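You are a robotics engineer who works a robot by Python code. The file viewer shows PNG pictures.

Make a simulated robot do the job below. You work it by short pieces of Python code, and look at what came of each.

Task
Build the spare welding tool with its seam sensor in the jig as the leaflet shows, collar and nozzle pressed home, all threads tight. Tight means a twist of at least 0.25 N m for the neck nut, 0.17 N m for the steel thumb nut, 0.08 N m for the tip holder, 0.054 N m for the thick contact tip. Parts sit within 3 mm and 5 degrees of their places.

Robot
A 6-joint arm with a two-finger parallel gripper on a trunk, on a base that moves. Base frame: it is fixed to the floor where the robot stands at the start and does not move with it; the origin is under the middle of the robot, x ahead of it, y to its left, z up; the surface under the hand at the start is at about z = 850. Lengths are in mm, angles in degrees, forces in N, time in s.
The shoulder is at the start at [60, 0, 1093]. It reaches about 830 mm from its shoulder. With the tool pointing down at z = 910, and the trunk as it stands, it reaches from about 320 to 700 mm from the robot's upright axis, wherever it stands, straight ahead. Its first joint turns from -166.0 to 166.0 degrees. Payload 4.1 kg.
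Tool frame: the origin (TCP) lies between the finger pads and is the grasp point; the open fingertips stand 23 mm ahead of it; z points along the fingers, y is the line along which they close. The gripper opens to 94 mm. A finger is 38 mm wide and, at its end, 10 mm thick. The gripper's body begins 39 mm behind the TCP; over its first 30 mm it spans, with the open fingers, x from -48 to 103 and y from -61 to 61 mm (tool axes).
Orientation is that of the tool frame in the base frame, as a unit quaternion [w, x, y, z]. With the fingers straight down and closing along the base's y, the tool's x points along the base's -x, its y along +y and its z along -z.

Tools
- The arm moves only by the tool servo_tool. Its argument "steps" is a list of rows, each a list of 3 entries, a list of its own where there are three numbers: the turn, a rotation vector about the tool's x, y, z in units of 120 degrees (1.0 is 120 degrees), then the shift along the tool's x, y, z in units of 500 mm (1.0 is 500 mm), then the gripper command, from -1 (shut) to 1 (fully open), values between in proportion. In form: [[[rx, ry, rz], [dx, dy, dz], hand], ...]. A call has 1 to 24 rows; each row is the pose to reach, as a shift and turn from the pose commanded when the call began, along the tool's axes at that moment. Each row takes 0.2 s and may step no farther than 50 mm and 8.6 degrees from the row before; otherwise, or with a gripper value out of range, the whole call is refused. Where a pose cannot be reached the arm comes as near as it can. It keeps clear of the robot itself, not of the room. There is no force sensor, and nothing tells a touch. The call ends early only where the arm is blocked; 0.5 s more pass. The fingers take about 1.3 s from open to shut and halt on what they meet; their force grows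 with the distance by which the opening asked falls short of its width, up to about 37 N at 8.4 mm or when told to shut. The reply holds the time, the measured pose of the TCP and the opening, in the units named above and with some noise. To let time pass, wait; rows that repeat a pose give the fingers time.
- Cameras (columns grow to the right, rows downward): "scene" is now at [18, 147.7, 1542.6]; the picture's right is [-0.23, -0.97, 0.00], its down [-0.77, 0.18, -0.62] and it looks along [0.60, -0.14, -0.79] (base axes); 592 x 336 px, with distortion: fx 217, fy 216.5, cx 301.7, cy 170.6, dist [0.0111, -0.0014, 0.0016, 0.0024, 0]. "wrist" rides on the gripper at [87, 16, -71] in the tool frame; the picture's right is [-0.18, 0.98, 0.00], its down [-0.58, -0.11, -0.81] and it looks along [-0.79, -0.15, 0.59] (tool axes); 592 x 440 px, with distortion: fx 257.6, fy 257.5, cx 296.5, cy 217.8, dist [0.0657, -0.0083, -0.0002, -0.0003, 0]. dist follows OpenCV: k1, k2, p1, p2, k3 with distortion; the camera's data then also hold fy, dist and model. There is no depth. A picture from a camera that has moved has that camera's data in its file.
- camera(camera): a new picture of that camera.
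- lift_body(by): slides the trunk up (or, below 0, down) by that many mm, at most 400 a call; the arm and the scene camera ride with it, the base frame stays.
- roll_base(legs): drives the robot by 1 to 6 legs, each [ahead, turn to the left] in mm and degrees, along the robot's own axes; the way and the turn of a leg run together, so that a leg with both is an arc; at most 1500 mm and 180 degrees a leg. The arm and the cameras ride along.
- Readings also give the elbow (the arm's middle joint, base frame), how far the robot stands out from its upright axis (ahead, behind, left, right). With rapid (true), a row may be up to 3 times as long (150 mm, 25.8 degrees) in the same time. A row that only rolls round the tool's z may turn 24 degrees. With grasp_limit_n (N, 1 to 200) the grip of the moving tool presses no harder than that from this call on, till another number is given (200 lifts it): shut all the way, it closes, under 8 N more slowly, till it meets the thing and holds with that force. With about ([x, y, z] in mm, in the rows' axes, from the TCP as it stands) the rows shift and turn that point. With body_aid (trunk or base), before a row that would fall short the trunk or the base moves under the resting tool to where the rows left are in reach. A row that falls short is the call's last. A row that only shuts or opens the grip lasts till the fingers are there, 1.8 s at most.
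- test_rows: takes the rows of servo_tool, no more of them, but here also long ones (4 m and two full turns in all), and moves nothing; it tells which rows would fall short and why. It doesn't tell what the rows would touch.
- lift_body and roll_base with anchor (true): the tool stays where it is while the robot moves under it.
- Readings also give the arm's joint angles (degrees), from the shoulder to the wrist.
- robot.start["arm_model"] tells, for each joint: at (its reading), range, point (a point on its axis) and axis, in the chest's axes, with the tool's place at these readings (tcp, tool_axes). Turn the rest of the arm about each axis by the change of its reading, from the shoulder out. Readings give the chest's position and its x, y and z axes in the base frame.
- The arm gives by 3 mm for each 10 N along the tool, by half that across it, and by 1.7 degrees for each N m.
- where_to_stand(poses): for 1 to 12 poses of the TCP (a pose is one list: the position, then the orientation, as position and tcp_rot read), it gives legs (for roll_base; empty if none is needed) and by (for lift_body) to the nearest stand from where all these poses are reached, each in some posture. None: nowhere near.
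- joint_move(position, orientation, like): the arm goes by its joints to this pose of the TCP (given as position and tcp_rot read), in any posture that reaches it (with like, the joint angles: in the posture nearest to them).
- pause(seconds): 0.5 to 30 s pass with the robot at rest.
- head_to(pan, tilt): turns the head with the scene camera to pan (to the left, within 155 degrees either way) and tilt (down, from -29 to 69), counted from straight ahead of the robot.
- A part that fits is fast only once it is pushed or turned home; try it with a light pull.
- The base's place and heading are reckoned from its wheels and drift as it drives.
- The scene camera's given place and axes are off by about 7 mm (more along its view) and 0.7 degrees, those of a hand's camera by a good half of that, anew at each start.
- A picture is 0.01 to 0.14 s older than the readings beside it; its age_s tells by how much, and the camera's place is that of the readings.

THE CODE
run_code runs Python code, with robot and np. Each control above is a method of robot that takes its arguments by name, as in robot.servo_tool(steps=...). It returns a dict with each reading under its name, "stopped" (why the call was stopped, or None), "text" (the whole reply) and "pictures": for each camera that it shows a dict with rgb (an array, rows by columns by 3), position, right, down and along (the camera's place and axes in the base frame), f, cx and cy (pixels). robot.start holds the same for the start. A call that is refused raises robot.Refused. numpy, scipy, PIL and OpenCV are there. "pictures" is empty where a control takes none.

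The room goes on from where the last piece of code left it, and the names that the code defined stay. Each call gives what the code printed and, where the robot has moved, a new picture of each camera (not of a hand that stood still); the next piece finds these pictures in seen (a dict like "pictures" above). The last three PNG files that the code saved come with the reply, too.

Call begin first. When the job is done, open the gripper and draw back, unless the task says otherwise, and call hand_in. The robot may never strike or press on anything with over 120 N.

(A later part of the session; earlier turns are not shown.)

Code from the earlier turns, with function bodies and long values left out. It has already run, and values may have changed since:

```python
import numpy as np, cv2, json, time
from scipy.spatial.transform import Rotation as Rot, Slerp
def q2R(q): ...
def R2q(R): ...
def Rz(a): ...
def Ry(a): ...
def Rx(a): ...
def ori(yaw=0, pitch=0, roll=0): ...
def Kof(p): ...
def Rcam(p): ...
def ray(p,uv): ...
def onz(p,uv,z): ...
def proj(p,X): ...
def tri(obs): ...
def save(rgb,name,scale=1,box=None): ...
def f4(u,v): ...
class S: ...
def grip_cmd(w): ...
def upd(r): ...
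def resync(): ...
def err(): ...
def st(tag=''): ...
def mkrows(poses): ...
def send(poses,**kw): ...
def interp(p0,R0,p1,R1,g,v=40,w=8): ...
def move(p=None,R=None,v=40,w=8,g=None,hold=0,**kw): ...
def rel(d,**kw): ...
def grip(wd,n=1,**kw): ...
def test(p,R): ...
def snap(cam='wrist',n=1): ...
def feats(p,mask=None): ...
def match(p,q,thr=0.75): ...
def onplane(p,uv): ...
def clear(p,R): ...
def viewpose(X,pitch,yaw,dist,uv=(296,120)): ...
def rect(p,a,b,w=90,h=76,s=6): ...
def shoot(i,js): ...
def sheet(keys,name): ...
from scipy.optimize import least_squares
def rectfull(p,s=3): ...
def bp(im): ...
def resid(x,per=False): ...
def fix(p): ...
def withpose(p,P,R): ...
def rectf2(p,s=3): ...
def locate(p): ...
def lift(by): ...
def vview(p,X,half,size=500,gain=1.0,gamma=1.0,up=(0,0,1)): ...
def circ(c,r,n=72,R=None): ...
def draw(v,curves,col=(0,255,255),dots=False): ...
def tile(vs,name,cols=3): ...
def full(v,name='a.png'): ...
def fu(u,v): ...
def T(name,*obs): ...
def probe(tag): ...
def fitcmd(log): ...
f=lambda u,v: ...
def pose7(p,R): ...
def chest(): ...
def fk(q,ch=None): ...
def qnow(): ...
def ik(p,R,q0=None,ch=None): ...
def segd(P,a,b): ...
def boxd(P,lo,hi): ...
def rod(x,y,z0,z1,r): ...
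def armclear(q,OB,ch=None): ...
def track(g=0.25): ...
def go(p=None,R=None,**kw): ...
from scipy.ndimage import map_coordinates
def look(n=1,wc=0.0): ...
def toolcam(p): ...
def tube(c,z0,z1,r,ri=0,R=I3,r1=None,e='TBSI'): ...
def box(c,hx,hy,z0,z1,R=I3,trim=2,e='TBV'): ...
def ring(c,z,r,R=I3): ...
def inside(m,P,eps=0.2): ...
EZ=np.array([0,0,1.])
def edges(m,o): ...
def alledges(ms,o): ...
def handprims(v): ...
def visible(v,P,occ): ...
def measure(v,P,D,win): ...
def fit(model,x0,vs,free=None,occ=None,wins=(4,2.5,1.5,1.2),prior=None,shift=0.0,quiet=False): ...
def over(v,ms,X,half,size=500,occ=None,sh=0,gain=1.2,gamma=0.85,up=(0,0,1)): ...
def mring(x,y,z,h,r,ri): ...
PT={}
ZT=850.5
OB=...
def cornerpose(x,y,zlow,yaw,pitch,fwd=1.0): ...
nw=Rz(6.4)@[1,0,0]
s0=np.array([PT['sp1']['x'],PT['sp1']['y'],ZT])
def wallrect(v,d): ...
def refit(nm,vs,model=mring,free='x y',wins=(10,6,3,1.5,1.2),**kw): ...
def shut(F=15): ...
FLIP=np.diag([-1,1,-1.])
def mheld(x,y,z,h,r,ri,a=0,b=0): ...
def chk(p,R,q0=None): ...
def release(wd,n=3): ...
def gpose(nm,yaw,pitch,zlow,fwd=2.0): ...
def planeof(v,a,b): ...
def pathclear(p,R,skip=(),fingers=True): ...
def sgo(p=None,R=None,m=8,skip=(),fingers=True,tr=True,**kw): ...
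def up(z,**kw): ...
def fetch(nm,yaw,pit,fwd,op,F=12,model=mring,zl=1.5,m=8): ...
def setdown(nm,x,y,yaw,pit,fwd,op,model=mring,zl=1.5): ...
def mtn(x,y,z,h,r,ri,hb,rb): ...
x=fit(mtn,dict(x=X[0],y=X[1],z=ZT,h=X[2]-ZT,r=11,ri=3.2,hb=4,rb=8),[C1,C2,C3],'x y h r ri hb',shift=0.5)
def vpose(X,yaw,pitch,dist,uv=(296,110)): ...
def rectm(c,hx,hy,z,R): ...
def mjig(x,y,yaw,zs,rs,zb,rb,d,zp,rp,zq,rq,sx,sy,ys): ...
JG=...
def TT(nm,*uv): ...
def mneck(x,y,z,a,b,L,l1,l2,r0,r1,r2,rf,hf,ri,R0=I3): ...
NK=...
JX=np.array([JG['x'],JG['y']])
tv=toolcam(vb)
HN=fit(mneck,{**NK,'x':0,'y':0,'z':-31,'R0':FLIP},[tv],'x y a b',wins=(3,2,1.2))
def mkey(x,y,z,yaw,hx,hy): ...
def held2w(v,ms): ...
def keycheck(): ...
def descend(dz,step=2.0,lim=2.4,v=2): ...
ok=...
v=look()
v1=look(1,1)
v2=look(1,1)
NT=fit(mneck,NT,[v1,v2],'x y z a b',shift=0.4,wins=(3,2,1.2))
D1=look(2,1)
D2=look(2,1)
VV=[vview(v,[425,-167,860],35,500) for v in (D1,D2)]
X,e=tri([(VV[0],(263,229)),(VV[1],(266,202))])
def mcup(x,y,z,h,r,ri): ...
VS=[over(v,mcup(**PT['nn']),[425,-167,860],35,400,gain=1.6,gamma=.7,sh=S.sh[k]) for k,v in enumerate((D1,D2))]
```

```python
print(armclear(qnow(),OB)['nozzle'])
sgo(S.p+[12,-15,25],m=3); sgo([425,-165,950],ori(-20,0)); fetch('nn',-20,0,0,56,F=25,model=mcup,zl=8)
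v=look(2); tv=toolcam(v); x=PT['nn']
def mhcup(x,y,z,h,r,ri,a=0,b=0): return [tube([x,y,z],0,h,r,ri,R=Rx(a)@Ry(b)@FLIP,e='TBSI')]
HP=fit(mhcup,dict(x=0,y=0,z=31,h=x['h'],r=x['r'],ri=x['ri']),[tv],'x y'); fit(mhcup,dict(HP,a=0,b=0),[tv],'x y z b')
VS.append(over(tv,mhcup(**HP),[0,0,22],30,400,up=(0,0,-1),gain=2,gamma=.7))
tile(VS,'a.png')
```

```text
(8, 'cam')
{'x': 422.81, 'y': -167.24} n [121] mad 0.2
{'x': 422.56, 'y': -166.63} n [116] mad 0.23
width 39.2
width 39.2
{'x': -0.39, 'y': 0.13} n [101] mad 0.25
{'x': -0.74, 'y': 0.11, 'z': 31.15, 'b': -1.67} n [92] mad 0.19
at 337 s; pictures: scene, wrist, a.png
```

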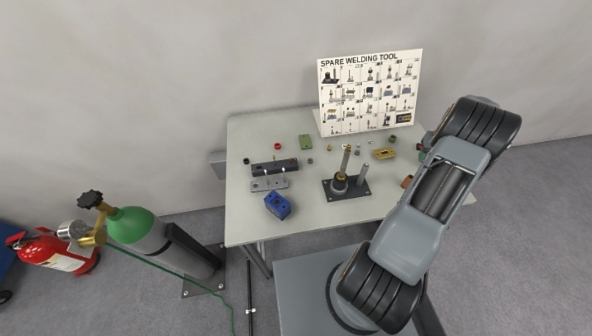

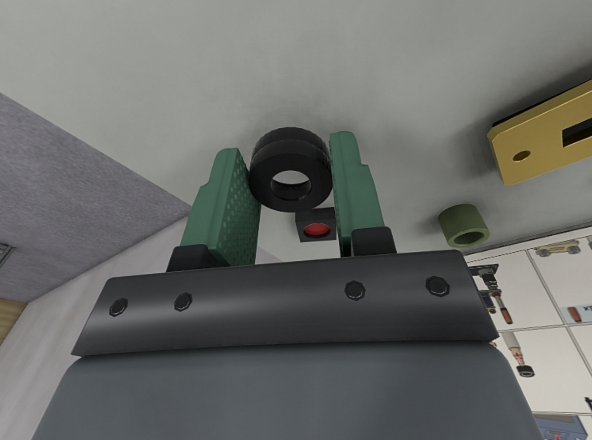

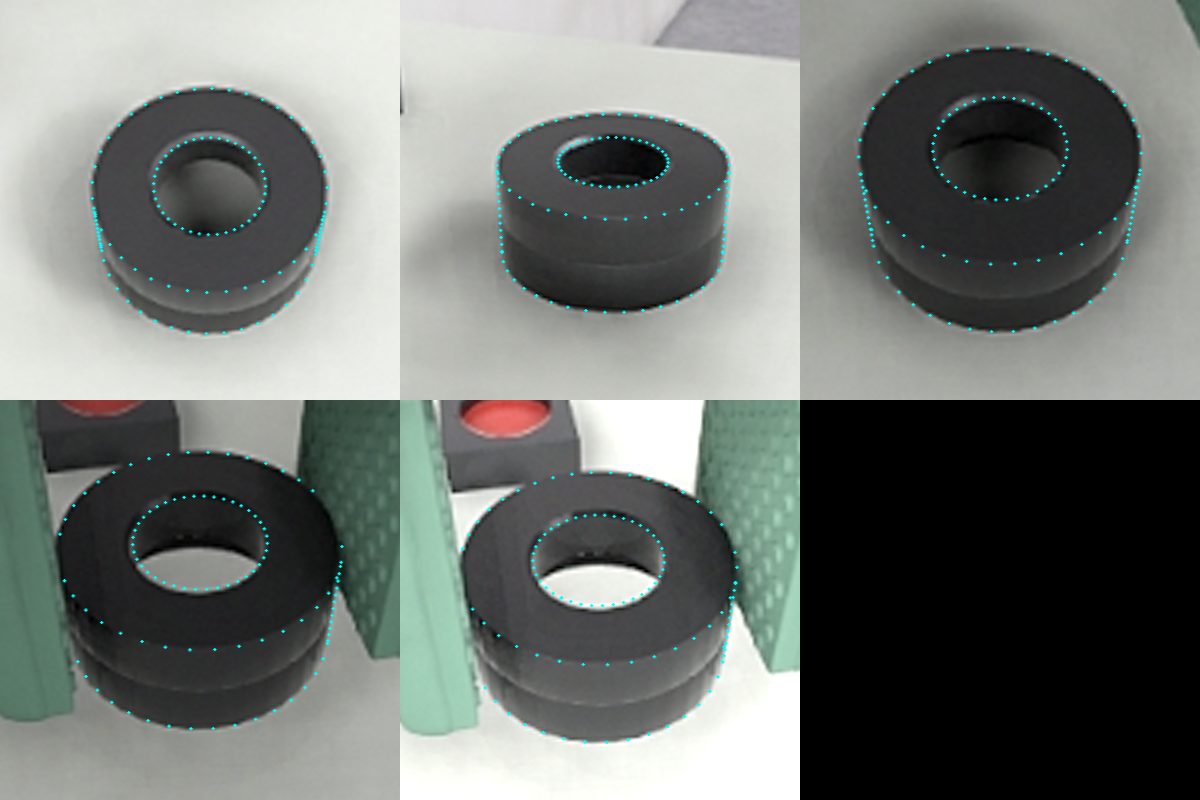

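```python
def align(tmodel,tpar,held,ref,X=None,half=30,free='x y',n=2,gain=1.3):
    v=look(n,0); hw=held2w(v,held)
    t=fit(tmodel,tpar,[v],free,occ=hw,wins=(3,2,1.2))
    a=v['tp']+v['tR']@np.asarray(ref,float); d=np.array([t['x'],t['y'],t['z']])-a; print('to go',d)
    VS.append(over(v,tmodel(**t)+hw,a if X is None else X,half,530,gain=gain,gamma=.8)); return d,t
VS=[]
up(1160); sgo([NT['x'],NT['y'],1160],ori(-80,0)); 
sgo([NT['x'],NT['y'],NT['z']+31+8],skip=('neck',),v=10)
d,_=align(mneck,NT,mhcup(**HP),[HP['x'],HP['y'],HP['z']],half=35)
tile(VS,'a.png')
```

```text
{'x': 346.32, 'y': 178.67} n [116] mad 0.4
to go [-0.61 -1.52 -7.64]
at 342 s; pictures: scene, wrist, a.png
```

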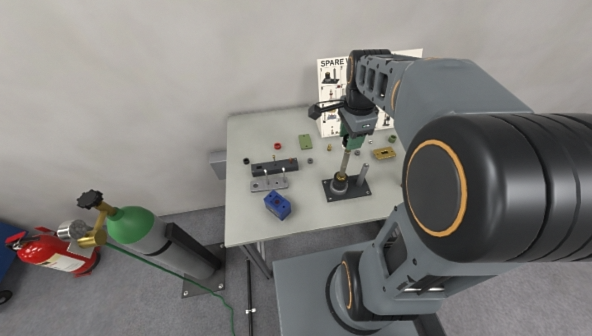

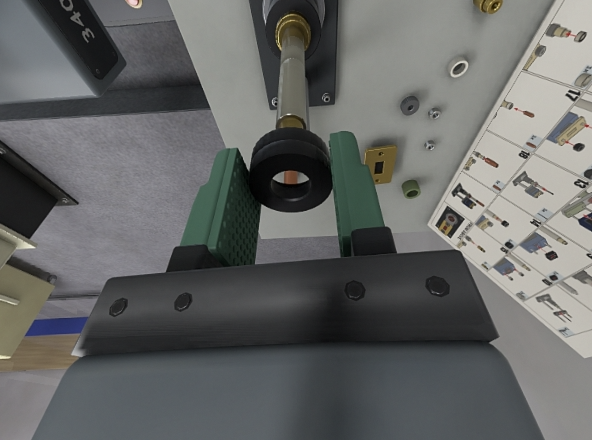

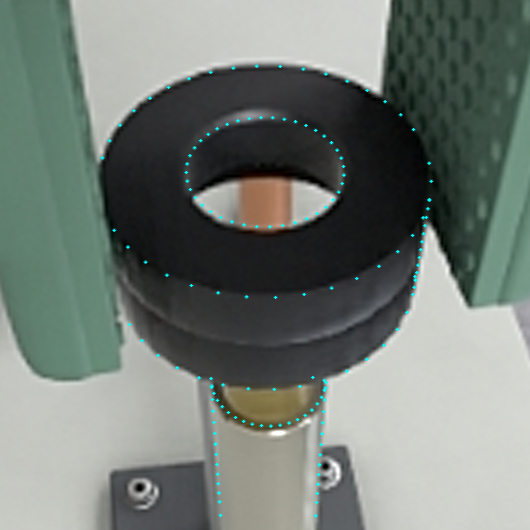

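```python
VS=[]
rel([0,-1.2,-5],v=4); descend(27.5,7,v=3)
d,t=align(mneck,NT,mhcup(**HP),[HP['x'],HP['y'],HP['z']-12],half=25)
tile(VS,'a.png')
```

```text
1112.5:(0.1 0.0 -0.4) 1105.5:(0.1 0.4 -0.7) 1098.5:(0.3 -0.5 -1.6) 1092.0:(0.2 -0.5 -0.1)
{'x': 347.04, 'y': 178.39} n [222] mad 0.26
to go [-0.34  1.73 12.24]
at 347 s; pictures: scene, wrist, a.png
```

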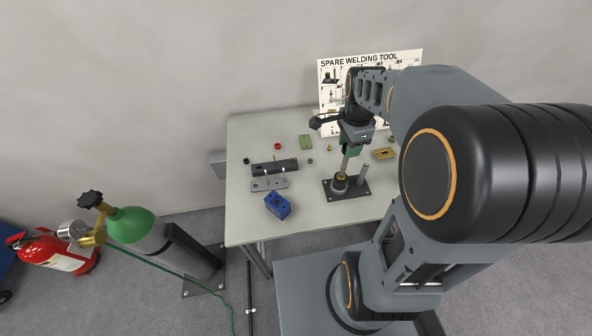

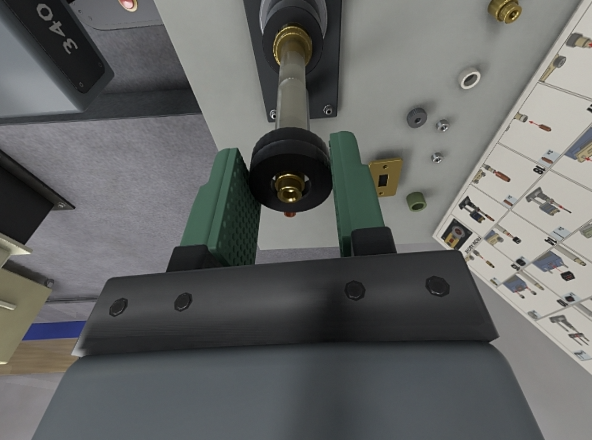

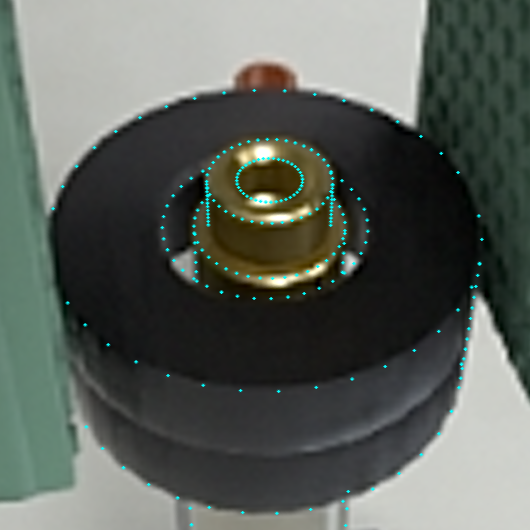

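```python
VS=[]
rel([-0.3,1.5,-1]); d,t=align(mneck,NT,mhcup(**HP),[HP['x'],HP['y'],HP['z']-12],half=25)
if np.abs(d[:2]).max()>0.5: rel([d[0],d[1],0])
ok=descend(20,2.5)
d,t=align(mneck,NT,mhcup(**HP),[HP['x'],HP['y'],HP['z']-12],half=30)
tile(VS,'a.png')
```

```text
{'x': 346.78, 'y': 178.84} n [223] mad 0.25
to go [-0.62  0.97 14.51]
1088.5:(-0.0 -0.3 -1.9) 1086.0:(0.5 0.4 -0.9) 1083.5:(1.3 -0.5 -0.1) 1081.0:(0.4 1.2 0.8) 1078.5:(1.1 -0.8 0.6) 1076.0:(1.1 -1.4 1.0) 1073.5:(1.3 -0.3 1.0) 1071.0:(1.3 -0.0 -1.7)
{'x': 347.33, 'y': 179.44} n [235] mad 0.31
to go [ 0.1  -0.45 34.59]
at 353 s; pictures: scene, wrist, a.png
```

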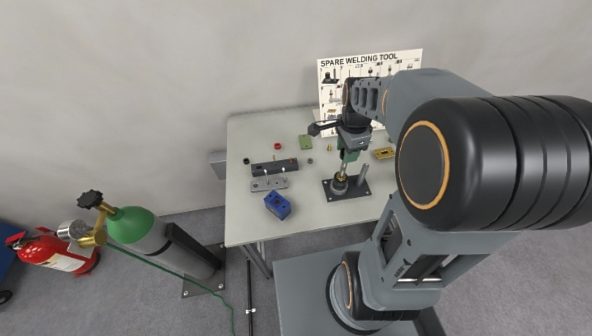

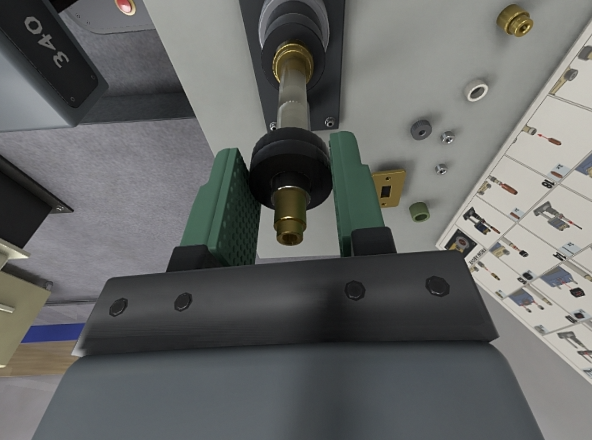

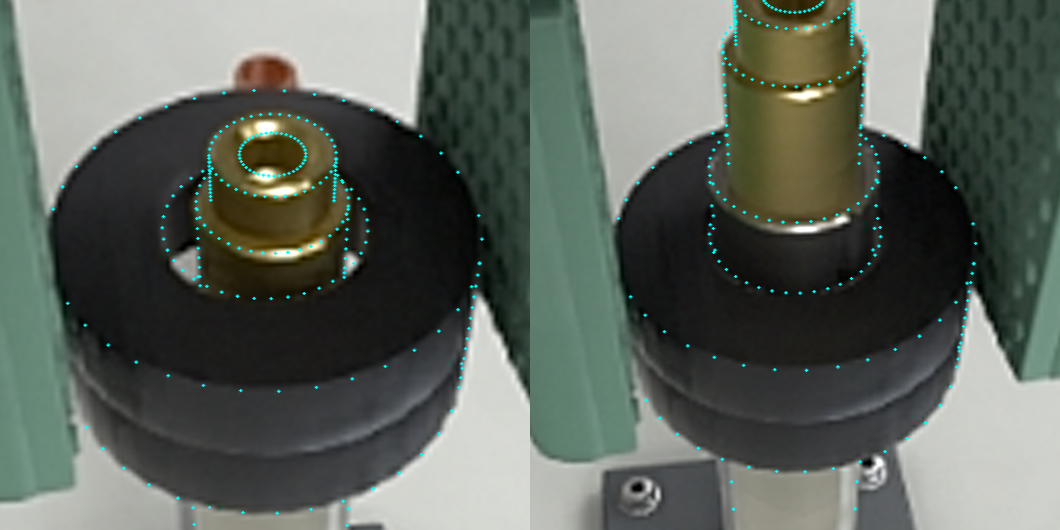

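```python
def pivot(pt,R1,w=2.5,g=None,dz=0,**kw):
    c=S.p+S.R@np.asarray(pt,float); rv=Rot.from_matrix(R1@S.R.T).as_rotvec(); n=int(max(1,np.ceil(np.degrees(np.linalg.norm(rv))/w-1e-9)))
    ps=[]
    for k in range(1,n+1):
        R=Rot.from_rotvec(rv*k/n).as_matrix()@S.R; ps.append((c-R@np.asarray(pt,float)+[0,0,dz*k/n],R,S.g if g is None else g))
    return send(ps,**kw)
GP=[-0.4,0,18.3]
for pit in (20,40,60):
    R=ori(-80,pit); c=S.p+S.R@GP; p=c-R@GP; q,e=ik(p,R); print(q.round(0),round(e,1),armclear(q,OB)['neck'],test(p,R)[:30])
send([(S.p,S.R,-1.0)]*4,grasp_limit_n=4); print(S.w)
pivot(GP,ori(-80,20)); st(); v=look()
c=S.p+S.R@GP; tile([vview(v,c,40,600,1.5,0.8)],'a.png')
```

```text
[ -1.  -1. 126. -24.  57. 101.] 0.0 (21, 'body') every row is in reach
[-11.   3. 128. -45.  64. 124.] 0.0 (27, 'body') every row is in reach
[-19.  11. 129. -60.  76. 140.] 0.0 (35, 'body') every row is in reach
39.3
 t 356.0 cmd [ 344.94  186.25 1069.77] meas [ 345.9  186.5 1069.9] e [0.96 0.25 0.13] eR [ 0.15 -0.13 -0.09] w 39.3 j [-1.2, -0.9, 0.0, 125.8, -23.9, 56.5, 101.1]
at 356 s; pictures: scene, wrist, a.png
```

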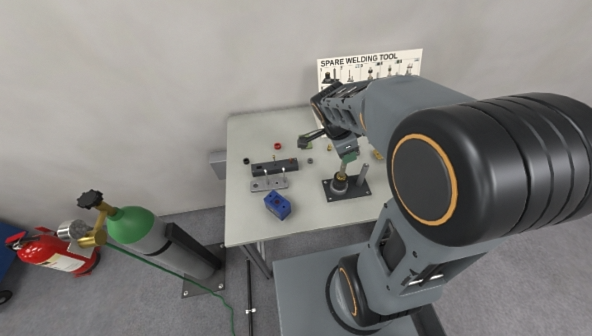

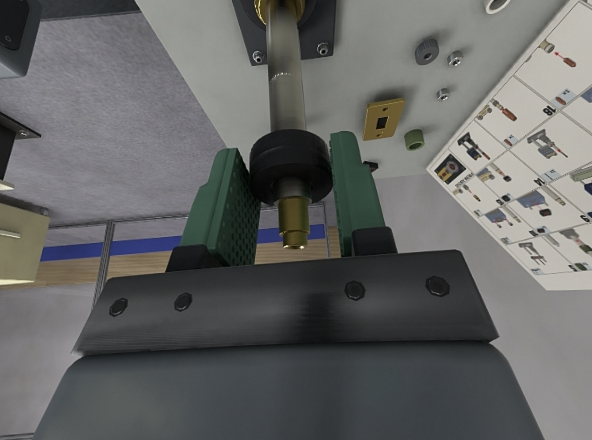

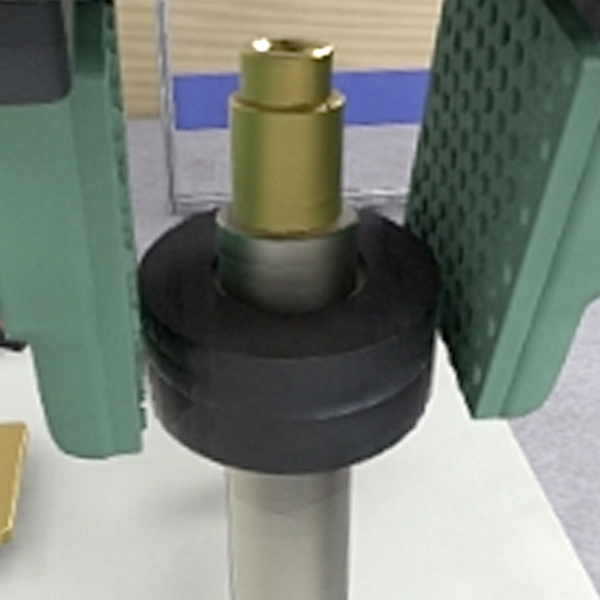

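```python
pivot(GP,ori(-80,65)); v=look(); c=S.p+S.R@GP
def mcupt(x,y,z,h,r,ri,a,b): return [tube([x,y,z],-h/2,h/2,r,ri,R=Rz(-80)@Rx(a)@Ry(b),e='TBS')]
nk=mneck(**NT); x=PT['nn']
N1=fit(mcupt,dict(x=NT['x'],y=NT['y'],z=c[2]-4,h=x['h'],r=x['r'],ri=9.4,a=0,b=-4),[v],'x y z b',occ=nk,prior=dict(y=(NT['y'],0.5)),wins=(6,4,2,1.2))
VS=[over(v,mcupt(**N1)+nk,c,40,600,gain=1.5,gamma=.8)]
pivot(GP,ori(-80,60)); v=look(); c=S.p+S.R@GP
N1=fit(mcupt,dict(N1,b=0),[v],'x y z b',occ=nk,prior=dict(y=(NT['y'],0.5)),wins=(6,4,2,1.2)); print(c)
VS.append(over(v,mcupt(**N1)+nk,c,40,600,gain=1.5,gamma=.8)); st()
tile(VS,'a.png')
```

```text
{'x': 347.11, 'y': 178.51, 'z': 1047.27, 'b': -1.79} n [29] mad 0.09
{'x': 347.93, 'y': 178.47, 'z': 1046.42, 'b': -1.92} n [54] mad 0.11
[ 346.09  179.72 1052.71]
 t 360.8 cmd [ 343.31  195.52 1061.51] meas [ 343.3  195.3 1061. ] e [-0.01 -0.22 -0.51] eR [ 0.03 -0.05 -0.04] w 38.5 j [-18.8, 11.2, 0.0, 129.1, -59.5, 76.2, 140.5]
at 361 s; pictures: scene, wrist, a.png
```

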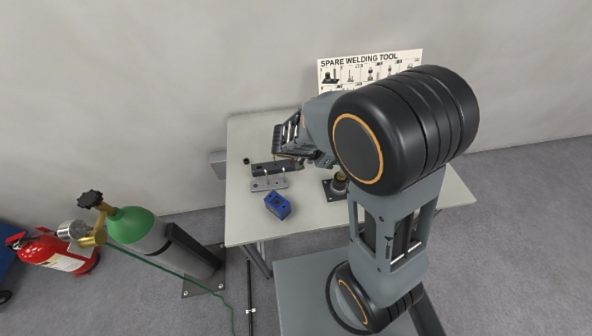

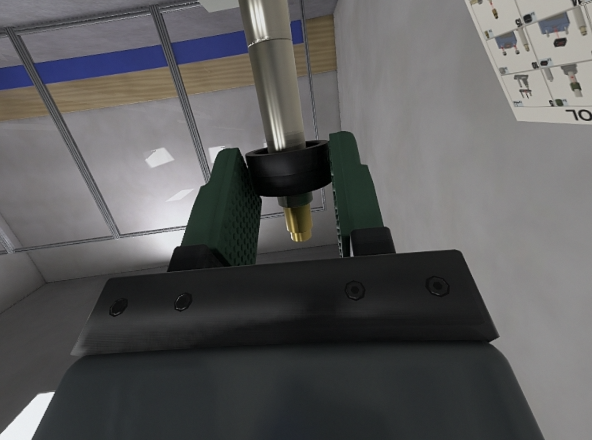

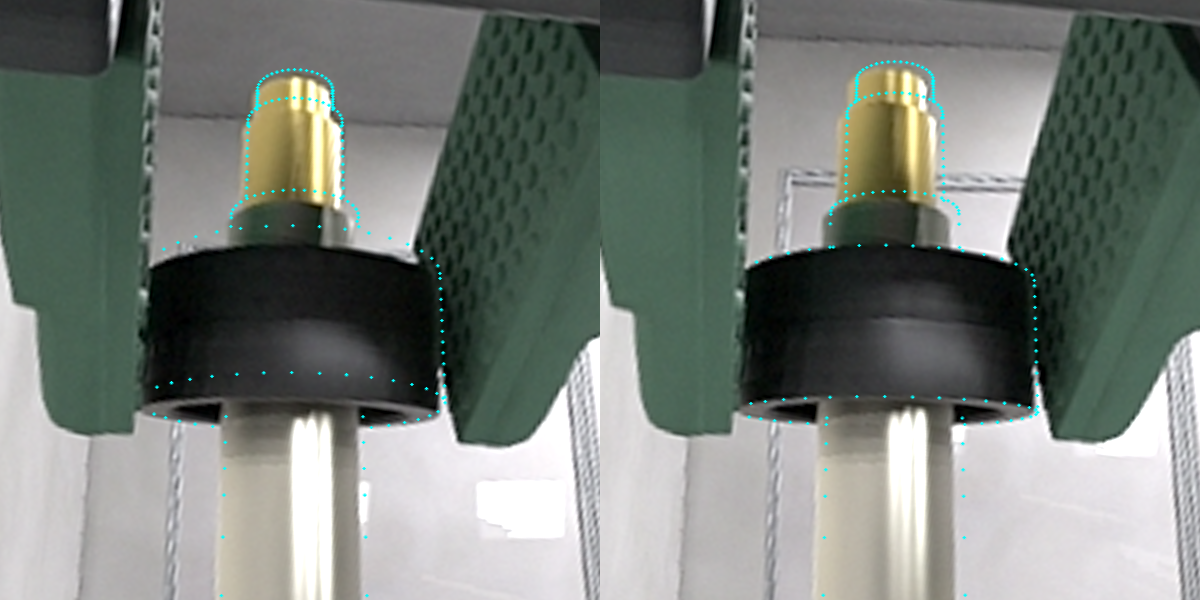

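```python
send([(S.p,S.R,-1.0)]*2,grasp_limit_n=10)
OB['blue']=np.vstack([rod(287+dx,400+dy,860,900,25) for dx,dy in ((-14,-18),(0,0),(14,18))]); OB['tip']=rod(462,340,880,905,5)
OB['rack']=np.array([[456.7+0.09*t+dx,400-t,872,9] for t in range(-80,80,8) for dx in(-10,10)])
print(pathclear(S.p-[0,0,100],S.R,skip=('neck','sock')))
ok=descend(90,10,v=4); v=look(); c=S.p+S.R@GP
N1=fit(mcupt,dict(N1,z=N1['z']-90),[v],'x y z b',occ=nk,prior=dict(y=(NT['y'],0.5)),wins=(6,4,2,1.2))
tile([over(v,mcupt(**N1)+nk+mjig(**JG)[:2],c-[0,0,10],40,700,gain=1.5,gamma=.8)],'a.png')
```

```text
(31, 'stud', 'cam')
1051.5:(0.8 1.2 -1.1) 1041.5:(0.3 -0.9 -0.7) 1031.5:(-0.1 0.6 -0.4) 1021.5:(-0.5 0.2 0.2) 1011.5:(-0.3 1.3 0.4) 1001.5:(-0.4 1.2 -0.7) 991.5:(0.4 0.1 -0.6) 981.5:(0.5 0.2 -0.6) 971.5:(0.1 0.4 -0.2)
{'x': 346.91, 'y': 178.63, 'z': 956.94, 'b': -1.78} n [53] mad 0.11
at 370 s; pictures: scene, wrist, a.png
```

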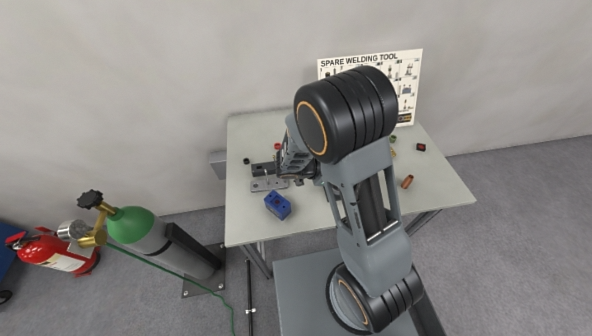

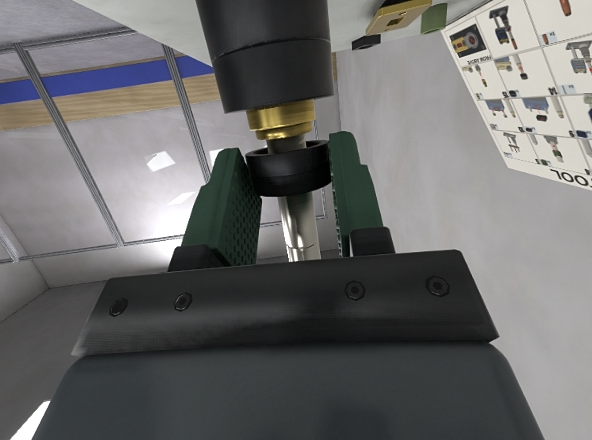

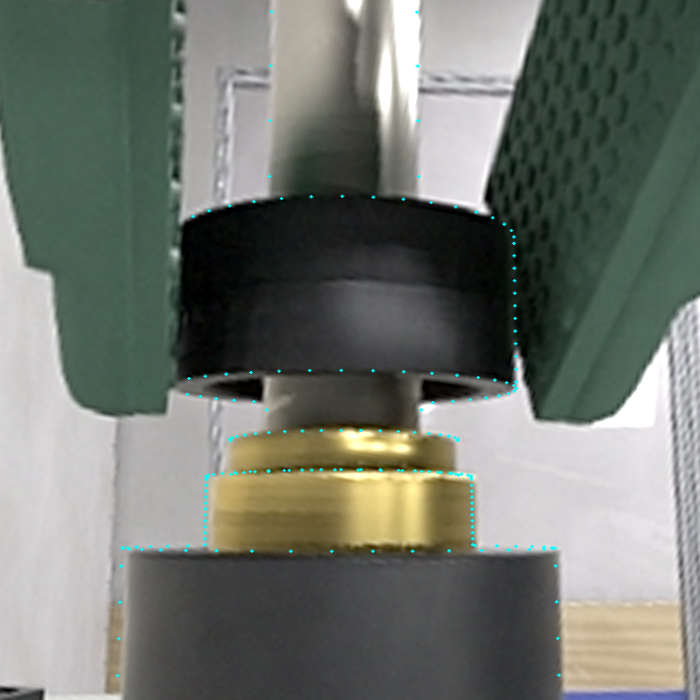

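```python
descend(10,2.5,v=2); release(48)
def nutz(show=True):
    global N1
    v=look(2,0)
    def m(x,y,z,dz):
        return [tube([x,y,z],-8.7,8.7,19.8,e='TBS'),tube([x,y,dz],885,JG['zb'],JG['rb'],e='TS'),tube([x,y,0],950,1060,8.85,e='S')]
    r=fit(m,dict(x=NT['x'],y=NT['y'],z=S.nz,dz=0),[v],'x y z dz',prior=dict(x=(NT['x'],0.7),y=(NT['y'],0.7),dz=(0,.6)),wins=(4,2,1.2),quiet=True)
    S.nz=r['z']-r['dz']; print('nut bottom %.2f  xy %.1f %.1f dz %.1f'%(S.nz-8.7,r['x'],r['y'],r['dz']))
    if show: VS.append(over(v,m(**r),[*JX,940],30,530,gain=1.6,gamma=.75))
    return S.nz-8.7
S.nz=946.5; VS=[]; nutz(); tile(VS,'a.png'); st()
```

```text
969.0:(0.8 1.4 -0.2) 966.5:(0.3 2.1 -0.4) 964.0:(0.7 1.6 0.9) 961.5:(0.4 2.2 -1.4)
nut bottom 938.01  xy 347.0 178.6 dz -0.7
 t 374.4 cmd [343.31 195.52 961.51] meas [344.1 195.3 960.6] e [ 0.79 -0.22 -0.91] eR [ 0.11 -0.12  0.01] w 48.4 j [-18.9, 27.5, 0.0, 129.9, -64.4, 68.0, 156.5]
at 374 s; pictures: scene, wrist, a.png
```

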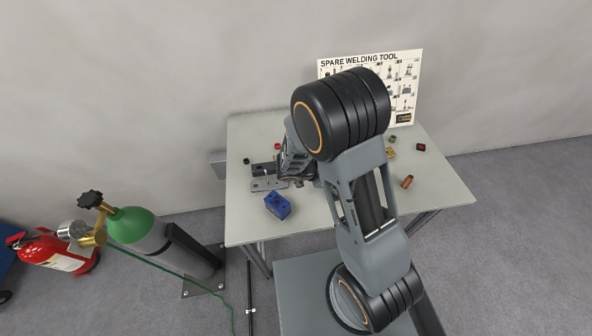

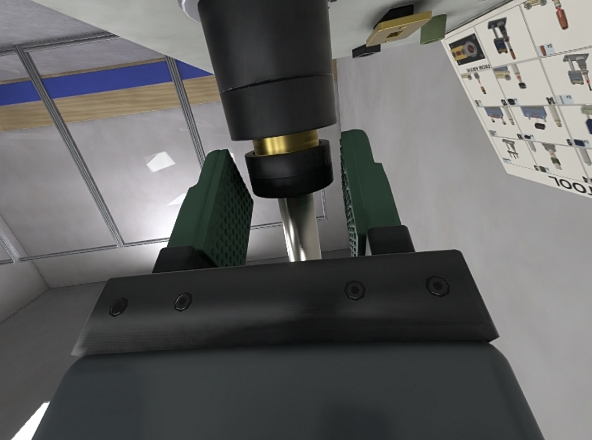

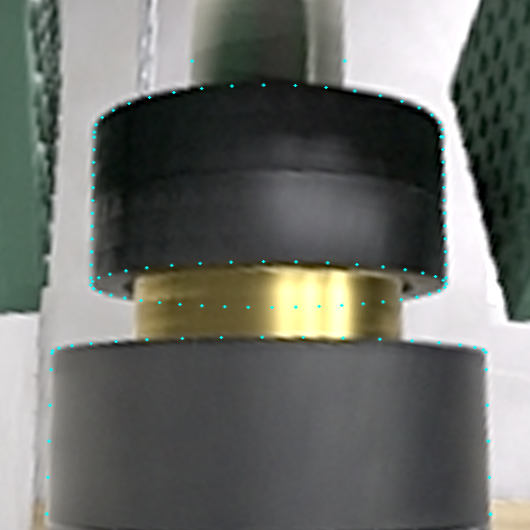

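```python
AX=np.array([346.6,178.5])
def tpose(yaw,zc,back=13,pit=60,ax=None):
    R=ori(yaw,pit); ax=AX if ax is None else ax
    p=np.r_[ax,0]-Rz(yaw)@[back,0,0]; p[2]=zc-(R@[19,0,23])[2]; return p,R
def arc(y0,y1,z0,z1,g,w=6,**k):
    n=int(np.ceil(abs(y1-y0)/w)); return [(*tpose(y0+(y1-y0)*i/n,z0+(z1-z0)*i/n,**k),g) for i in range(1,n+1)]
q=qnow()
for yaw in (-55,-60,-90,-120,-150,-160):
    p,R=tpose(yaw,934); q,e=ik(p,R,q); c=armclear(q,OB); print(yaw,q.round(0),round(e,1),sorted((v,k) for k,v in c.items())[:3],test(p,R)[:60])
```

```text
-55 [-18.  20. 145. -91.  58. 163.] 0.0 [((14, 'body'), 'neck'), ((28, 'cam'), 'blue'), ((49, 'body'), 'sock')] every row is in reach
-60 [-19.  22. 142. -85.  60. 161.] 0.0 [((14, 'body'), 'neck'), ((29, 'cam'), 'blue'), ((49, 'body'), 'sock')] every row is in reach
-90 [-16.  30. 125. -57.  72. 155.] 0.0 [((14, 'body'), 'neck'), ((20, 'cam'), 'stud'), ((49, 'body'), 'sock')] every row is in reach
-120 [ -9.  38. 109. -37.  86. 157.] 0.0 [((14, 'body'), 'neck'), ((33, 'cam'), 'tip'), ((44, 'cam'), 'rack')] every row is in reach
-150 [ -1.  44.  97. -20.  97. 165.] 0.0 [((14, 'body'), 'neck'), ((48, 'body'), 'sock'), ((59, 'body'), 'post')] every row is in reach
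-160 [  3.  45.  94. -14. 100. 169.] 0.0 [((14, 'body'), 'neck'), ((48, 'body'), 'sock'), ((49, 'body'), 'post')] every row is in reach
at 374 s; pictures: scene, wrist
```

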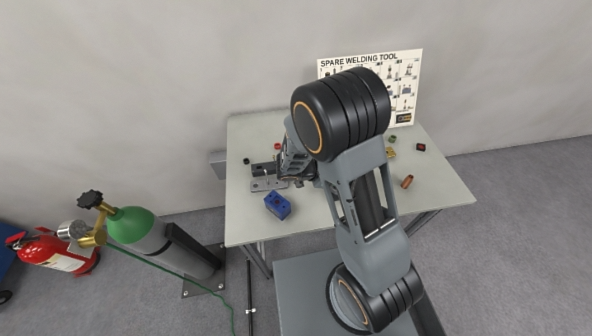

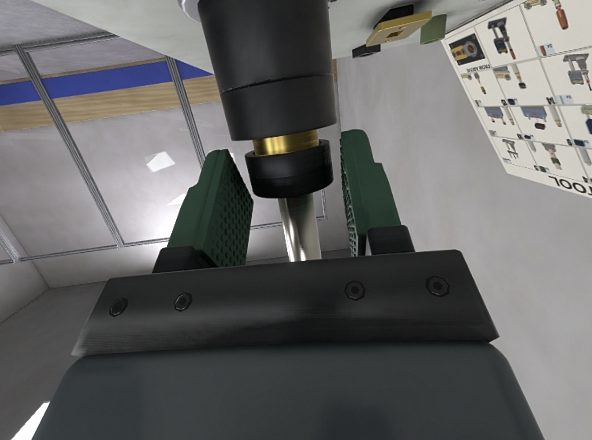

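```python
Y0,Y1=-58,-153; GO=grip_cmd(50)
def nstroke(F=15,push=1.2,z=935.5):
    shut(F); w=S.w
    p,R=tpose(Y0,z-push); move(p,R)
    send(arc(Y0,Y1,z-push,z-push-0.5,-1.0)); e=err(); 
    release(50,1); send(arc(Y1,Y0,z,z,GO,w=8)); print('w',w,'e',e[0],e[1],end=' ')
grip(50); move(*tpose(-80,935.5),v=3); send(arc(-80,Y0,935.5,935.5,GO))
VS=[]; nutz()
for i in range(2): nstroke(); nutz()
tile(VS,'a.png')
```

```text
nut bottom 938.04  xy 348.0 179.0 dz 0.2
w 39.0 e [ 1.02 -0.    1.05] [-0.24  0.25  0.23] nut bottom 938.81  xy 347.7 178.4 dz -1.3
w 38.6 e [ 0.82 -0.2  -0.05] [ 0.02  0.36 -0.22] nut bottom 939.85  xy 347.9 178.9 dz -0.7
at 396 s; pictures: scene, wrist, a.png
```

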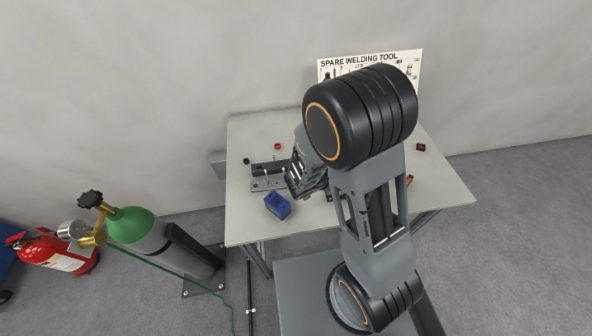

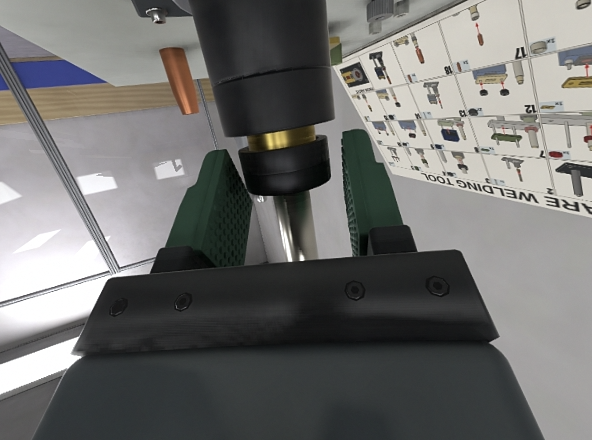

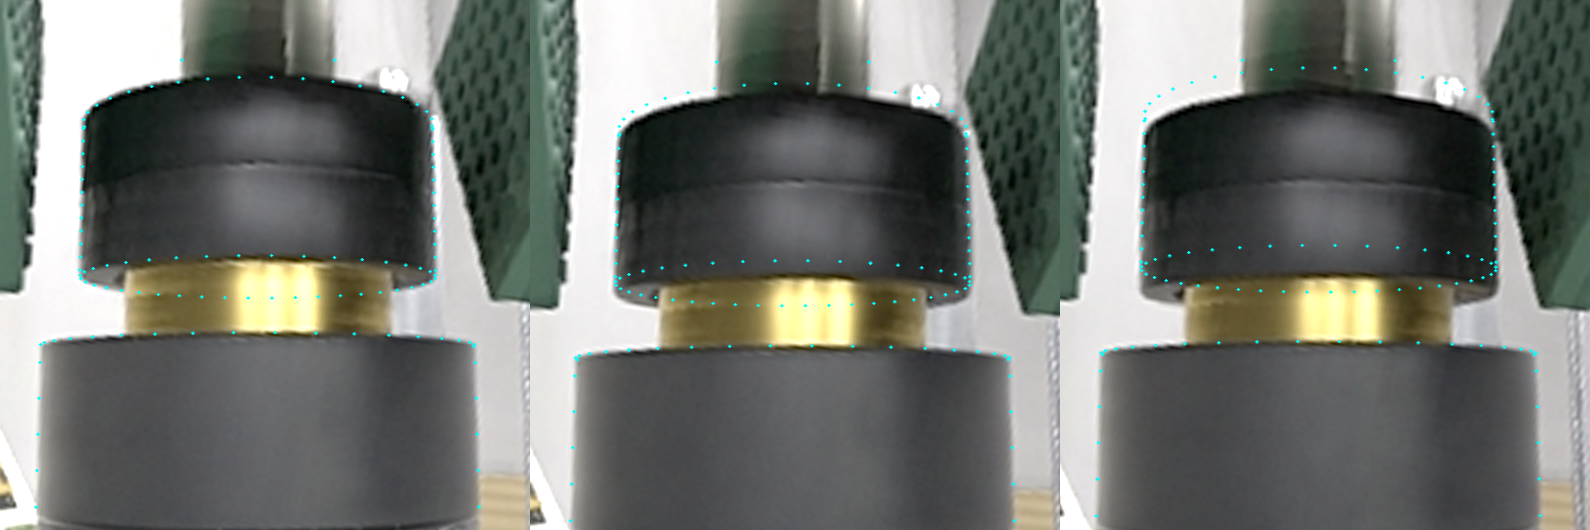

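```python
def nutz(show=True):
    v=look(2,0); o=v['position']; u=np.r_[(o[:2]-AX)/np.linalg.norm(o[:2]-AX),0]; t=np.cross(EZ,u)
    def edge(r,z0,z1,sign):
        zs=np.arange(z0,z1,0.05); out=[]
        for a in np.radians(np.arange(-24,25,4)):
            P=np.r_[AX,0]+r*(u*np.cos(a)+t*np.sin(a))+zs[:,None]*EZ; uv=proj(v,P)
            out.append(map_coordinates(v['rgb'][...,0]-v['rgb'][...,2],[uv[:,1],uv[:,0]],order=3))
        g=np.mean(out,0); g=sign*(g[10:]-g[:-10]); return zs[5:-5][g.argmax()]
    zb=edge(23.9,927,933,1); zn=edge(19.8,931.5,941,-1); print('gap %.2f (body %.2f)'%(zn-zb,zb))
    if show: VS.append(vview(v,[*JX,940],30,400,1.6,.75))
    return zn-zb
VS=[]; nutz()
for i in range(4): nstroke(); nutz()
tile(VS,'a.png',4)
```

```text
gap 6.25 (body 929.75)
w 38.1 e [ 1.22 -0.   -0.45] [-0.02  0.09 -0.16] gap 5.85 (body 930.05)
w 39.1 e [ 2.42 -0.   -1.25] [ 0.31 -0.1   0.08] gap 5.50 (body 930.60)
w 38.8 e [ 0.92 -0.2  -0.45] [0.06 0.26 0.04] gap 5.20 (body 930.15)
w 39.2 e [1.32 0.1  0.75] [0.   0.15 0.36] gap 4.75 (body 930.70)
at 436 s; pictures: scene, wrist, a.png
```

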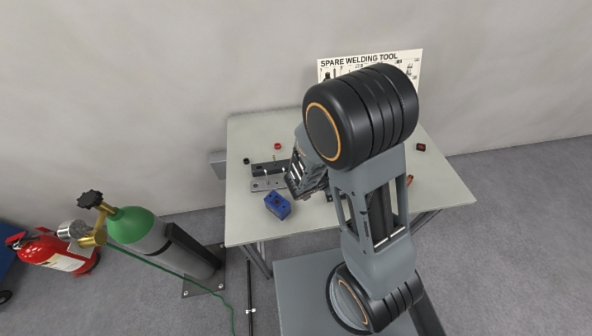

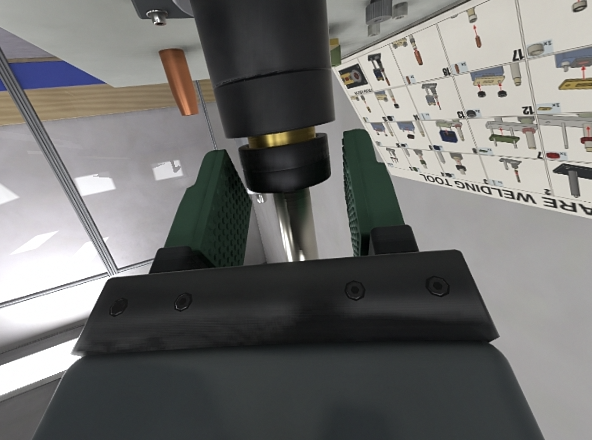

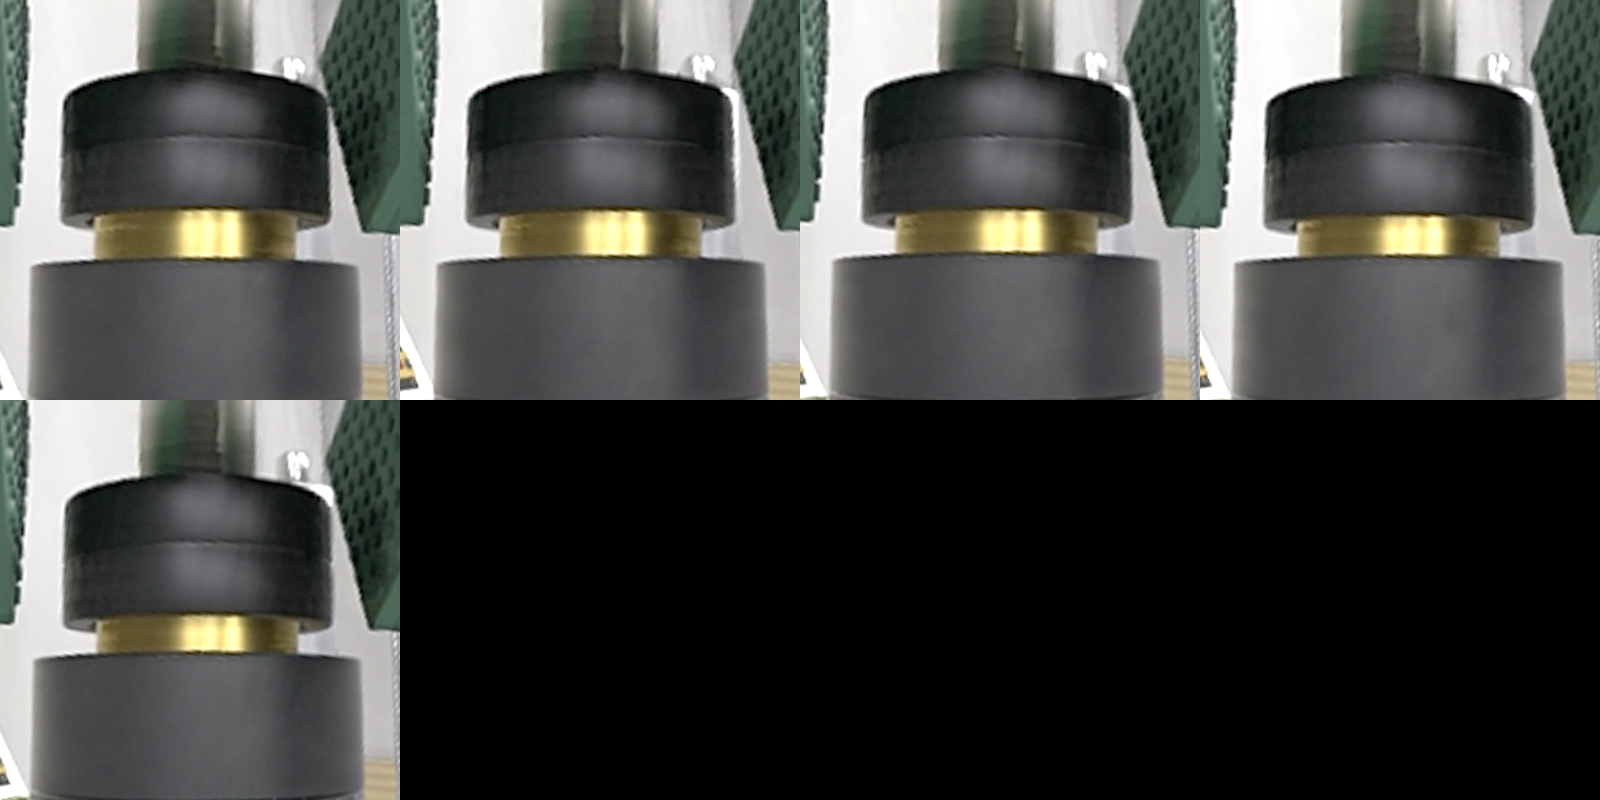

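```python
AX=np.array([347.3,178.5]); VS=[]; g0=4.75
for i in range(8):
    nstroke(push=0.6); g=nutz()
    if g0-g<0.12: break
    g0=g
tile(VS,'a.png',4)
```

```text
w 38.9 e [0.62 1.3  0.15] [ 0.08  0.37 -0.12] gap 4.45 (body 930.10)
w 38.7 e [ 1.02 -0.1  -1.45] [ 0.22  0.04 -0.01] gap 4.10 (body 929.90)
w 39.1 e [ 0.12  1.4  -1.25] [0.19 0.19 0.25] gap 3.65 (body 930.35)
w 38.9 e [ 1.22 -0.9   0.25] [-0.02  0.41  0.2 ] gap 3.30 (body 930.30)
w 38.9 e [ 2.02  0.4  -0.65] [ 0.23  0.14 -0.18] gap 3.05 (body 929.55)
w 38.7 e [ 0.62  1.   -0.05] [0.32 0.39 0.55] gap 2.75 (body 930.60)
w 38.5 e [3.02 1.8  1.05] [ 0.18 -0.23  0.05] gap 2.70 (body 929.85)
at 505 s; pictures: scene, wrist, a.png
```

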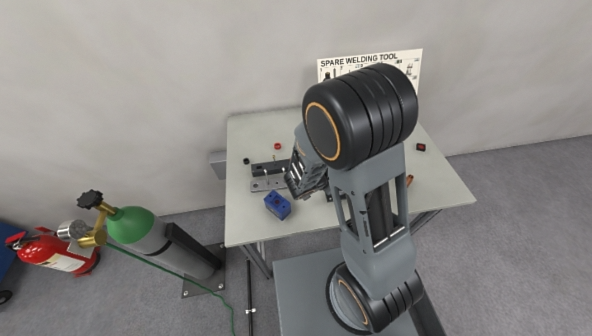

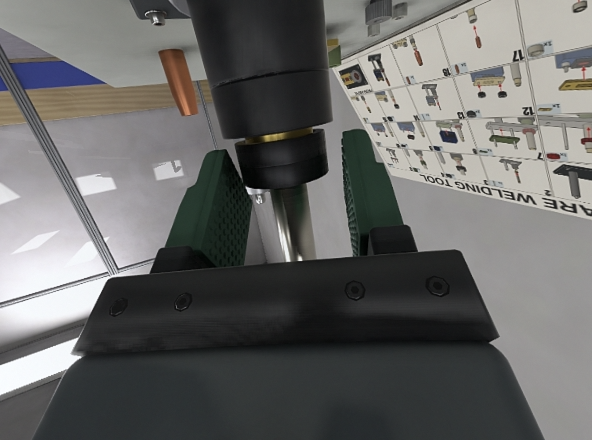

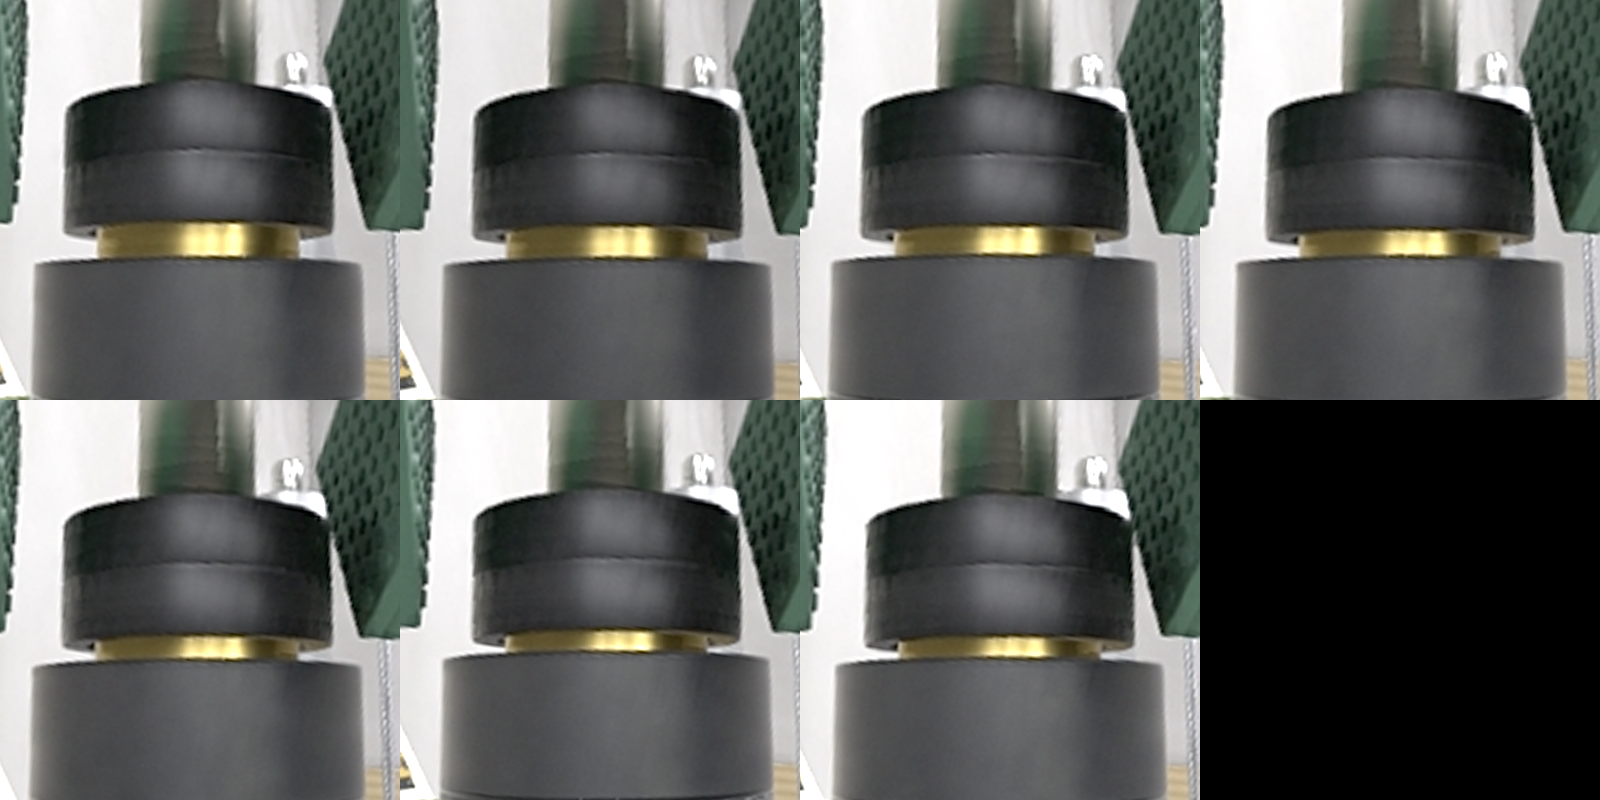

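```python
def farrot(a,b,show=None):
    ga=cv2.cvtColor(a['rgb'].astype(np.uint8),cv2.COLOR_RGB2GRAY); gb=cv2.cvtColor(b['rgb'].astype(np.uint8),cv2.COLOR_RGB2GRAY)
    m=np.zeros((440,592),np.uint8); m[8:240,8:584]=255; m[240:340,8:65]=255; m[240:340,525:584]=255
    for v in (a,b):
        for bx in handprims(v)[:6]:
            C=np.array([[sx*bx['hx'],sy*bx['hy'],z] for sx in(-1,1) for sy in(-1,1) for z in (bx['z0'],bx['z1'])])@bx['R'].T+bx['c']
            hull=cv2.convexHull(proj(v,C).astype(np.int32)); cv2.fillPoly(m,[hull],0); cv2.polylines(m,[hull],True,0,22)
    p0=cv2.goodFeaturesToTrack(ga,400,0.01,5,mask=m); p1,s,_=cv2.calcOpticalFlowPyrLK(ga,gb,p0,None,winSize=(15,15),maxLevel=2,criteria=(3,50,0.001))
    p0=p0[s[:,0]>0][:,0]; p1=p1[s[:,0]>0][:,0]
    d0=np.array([ray(a,u)[1] for u in p0]); d1=np.array([ray(a,u)[1] for u in p1]); o=a['position']
    # rough depth: table, leaflet/wall, floor or far
    D=np.full(len(d0),2500.)
    for i,d in enumerate(d0):
        c=[2500.]
        if d[2]<-1e-3:
            t=(ZT-o[2])/d[2]; X=o+d*t; l=Rz(-6.4)@(X-[240,0,0])
            c.append(t if (0<l[0]<612 and -290<l[1]<565) else -o[2]/d[2])
        if d@nw>0: c.append(((s0+nw*38-o)@nw)/(d@nw))
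        n_=np.array([-0.865,-0.083,0.494])
        if d@n_<0:
            t=((np.array([607,200,855.])-o)@n_)/(d@n_); X=o+d*t
            if -230<X[1]<212 and 850<X[2]<1120: c.append(t)
        D[i]=min(c)
        for O in OB.values():
            t=(O[:,:3]-o)@d; k=(np.linalg.norm(O[:,:3]-o-t[:,None]*d,axis=1)<O[:,3]+6)&(t>0)
            if k.any() and len(O)<100: D[i]=-1
    ok=D>0; X=o+d0[ok]*D[ok,None]; d1=d1[ok]; tp=a['tp']
    def f(z):
        dR=Rot.from_rotvec(np.radians(z[:3])).as_matrix(); e=(X-(tp+z[3:]+dR@(o-tp)))@dR; e/=np.linalg.norm(e,axis=1)[:,None]
        return np.r_[((e-d1)*257).ravel(),z[3:]*0.05]
    r=least_squares(f,np.zeros(6),loss='cauchy',f_scale=0.1)
    print('spring-back rot',r.x[:3].round(3),'shift',r.x[3:],'n',ok.sum(),'mad %.3f'%np.median(np.abs(r.fun)),'=> torque z %.3f'%(-r.x[2]/1.7))
    return r.x
def ntorque(F,ang=30):
    z=935.5; shut(F); send(arc(Y0,Y0-ang,z,z,-1.0,w=3)); upd(robot.pause(seconds=0.5)); a=look(); st(); release(50,3); b=look(); st(); farrot(a,b); send(arc(Y0-ang,Y0,z,z,GO,w=8))
ntorque(15); nutz(False)
ntorque(22); nutz(False)
```

```text
t 510.3 cmd [346.85 191.49 963.45] meas [346.8 193.2 961.5] e [-0.05  1.71 -1.95] eR [0.08 0.31 0.16] w 39.3 j [-17.1, 29.4, 0.0, 125.4, -58.2, 71.4, 154.9]
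 t 512.2 cmd [346.85 191.49 963.45] meas [346.9 192.5 962.5] e [ 0.05  1.01 -0.95] eR [0.08 0.31 0.16] w 50.1 j [-17.0, 29.4, 0.0, 125.3, -58.3, 71.4, 154.8]
spring-back rot [ 0.    0.01 -0.02] shift [ 1.01 -1.25 -0.05] n 163 mad 0.010 => torque z 0.011
gap 2.65 (body 929.60)
 t 518.0 cmd [346.85 191.49 963.45] meas [347.2 192.1 963. ] e [ 0.35  0.61 -0.45] eR [0.01 0.38 0.12] w 38.5 j [-17.0, 29.4, 0.0, 125.4, -58.4, 71.3, 154.8]
 t 519.5 cmd [346.85 191.49 963.45] meas [347.4 192.6 962. ] e [ 0.55  1.11 -1.45] eR [ 0.02  0.08 -0.08] w 50.9 j [-17.0, 29.5, 0.0, 125.3, -58.4, 71.4, 155.2]
spring-back rot [-0.04 -0.34 -0.26] shift [ 1.03 -0.05  0.01] n 162 mad 0.029 => torque z 0.151
gap 2.65 (body 930.20)
at 521 s; pictures: scene, wrist
```

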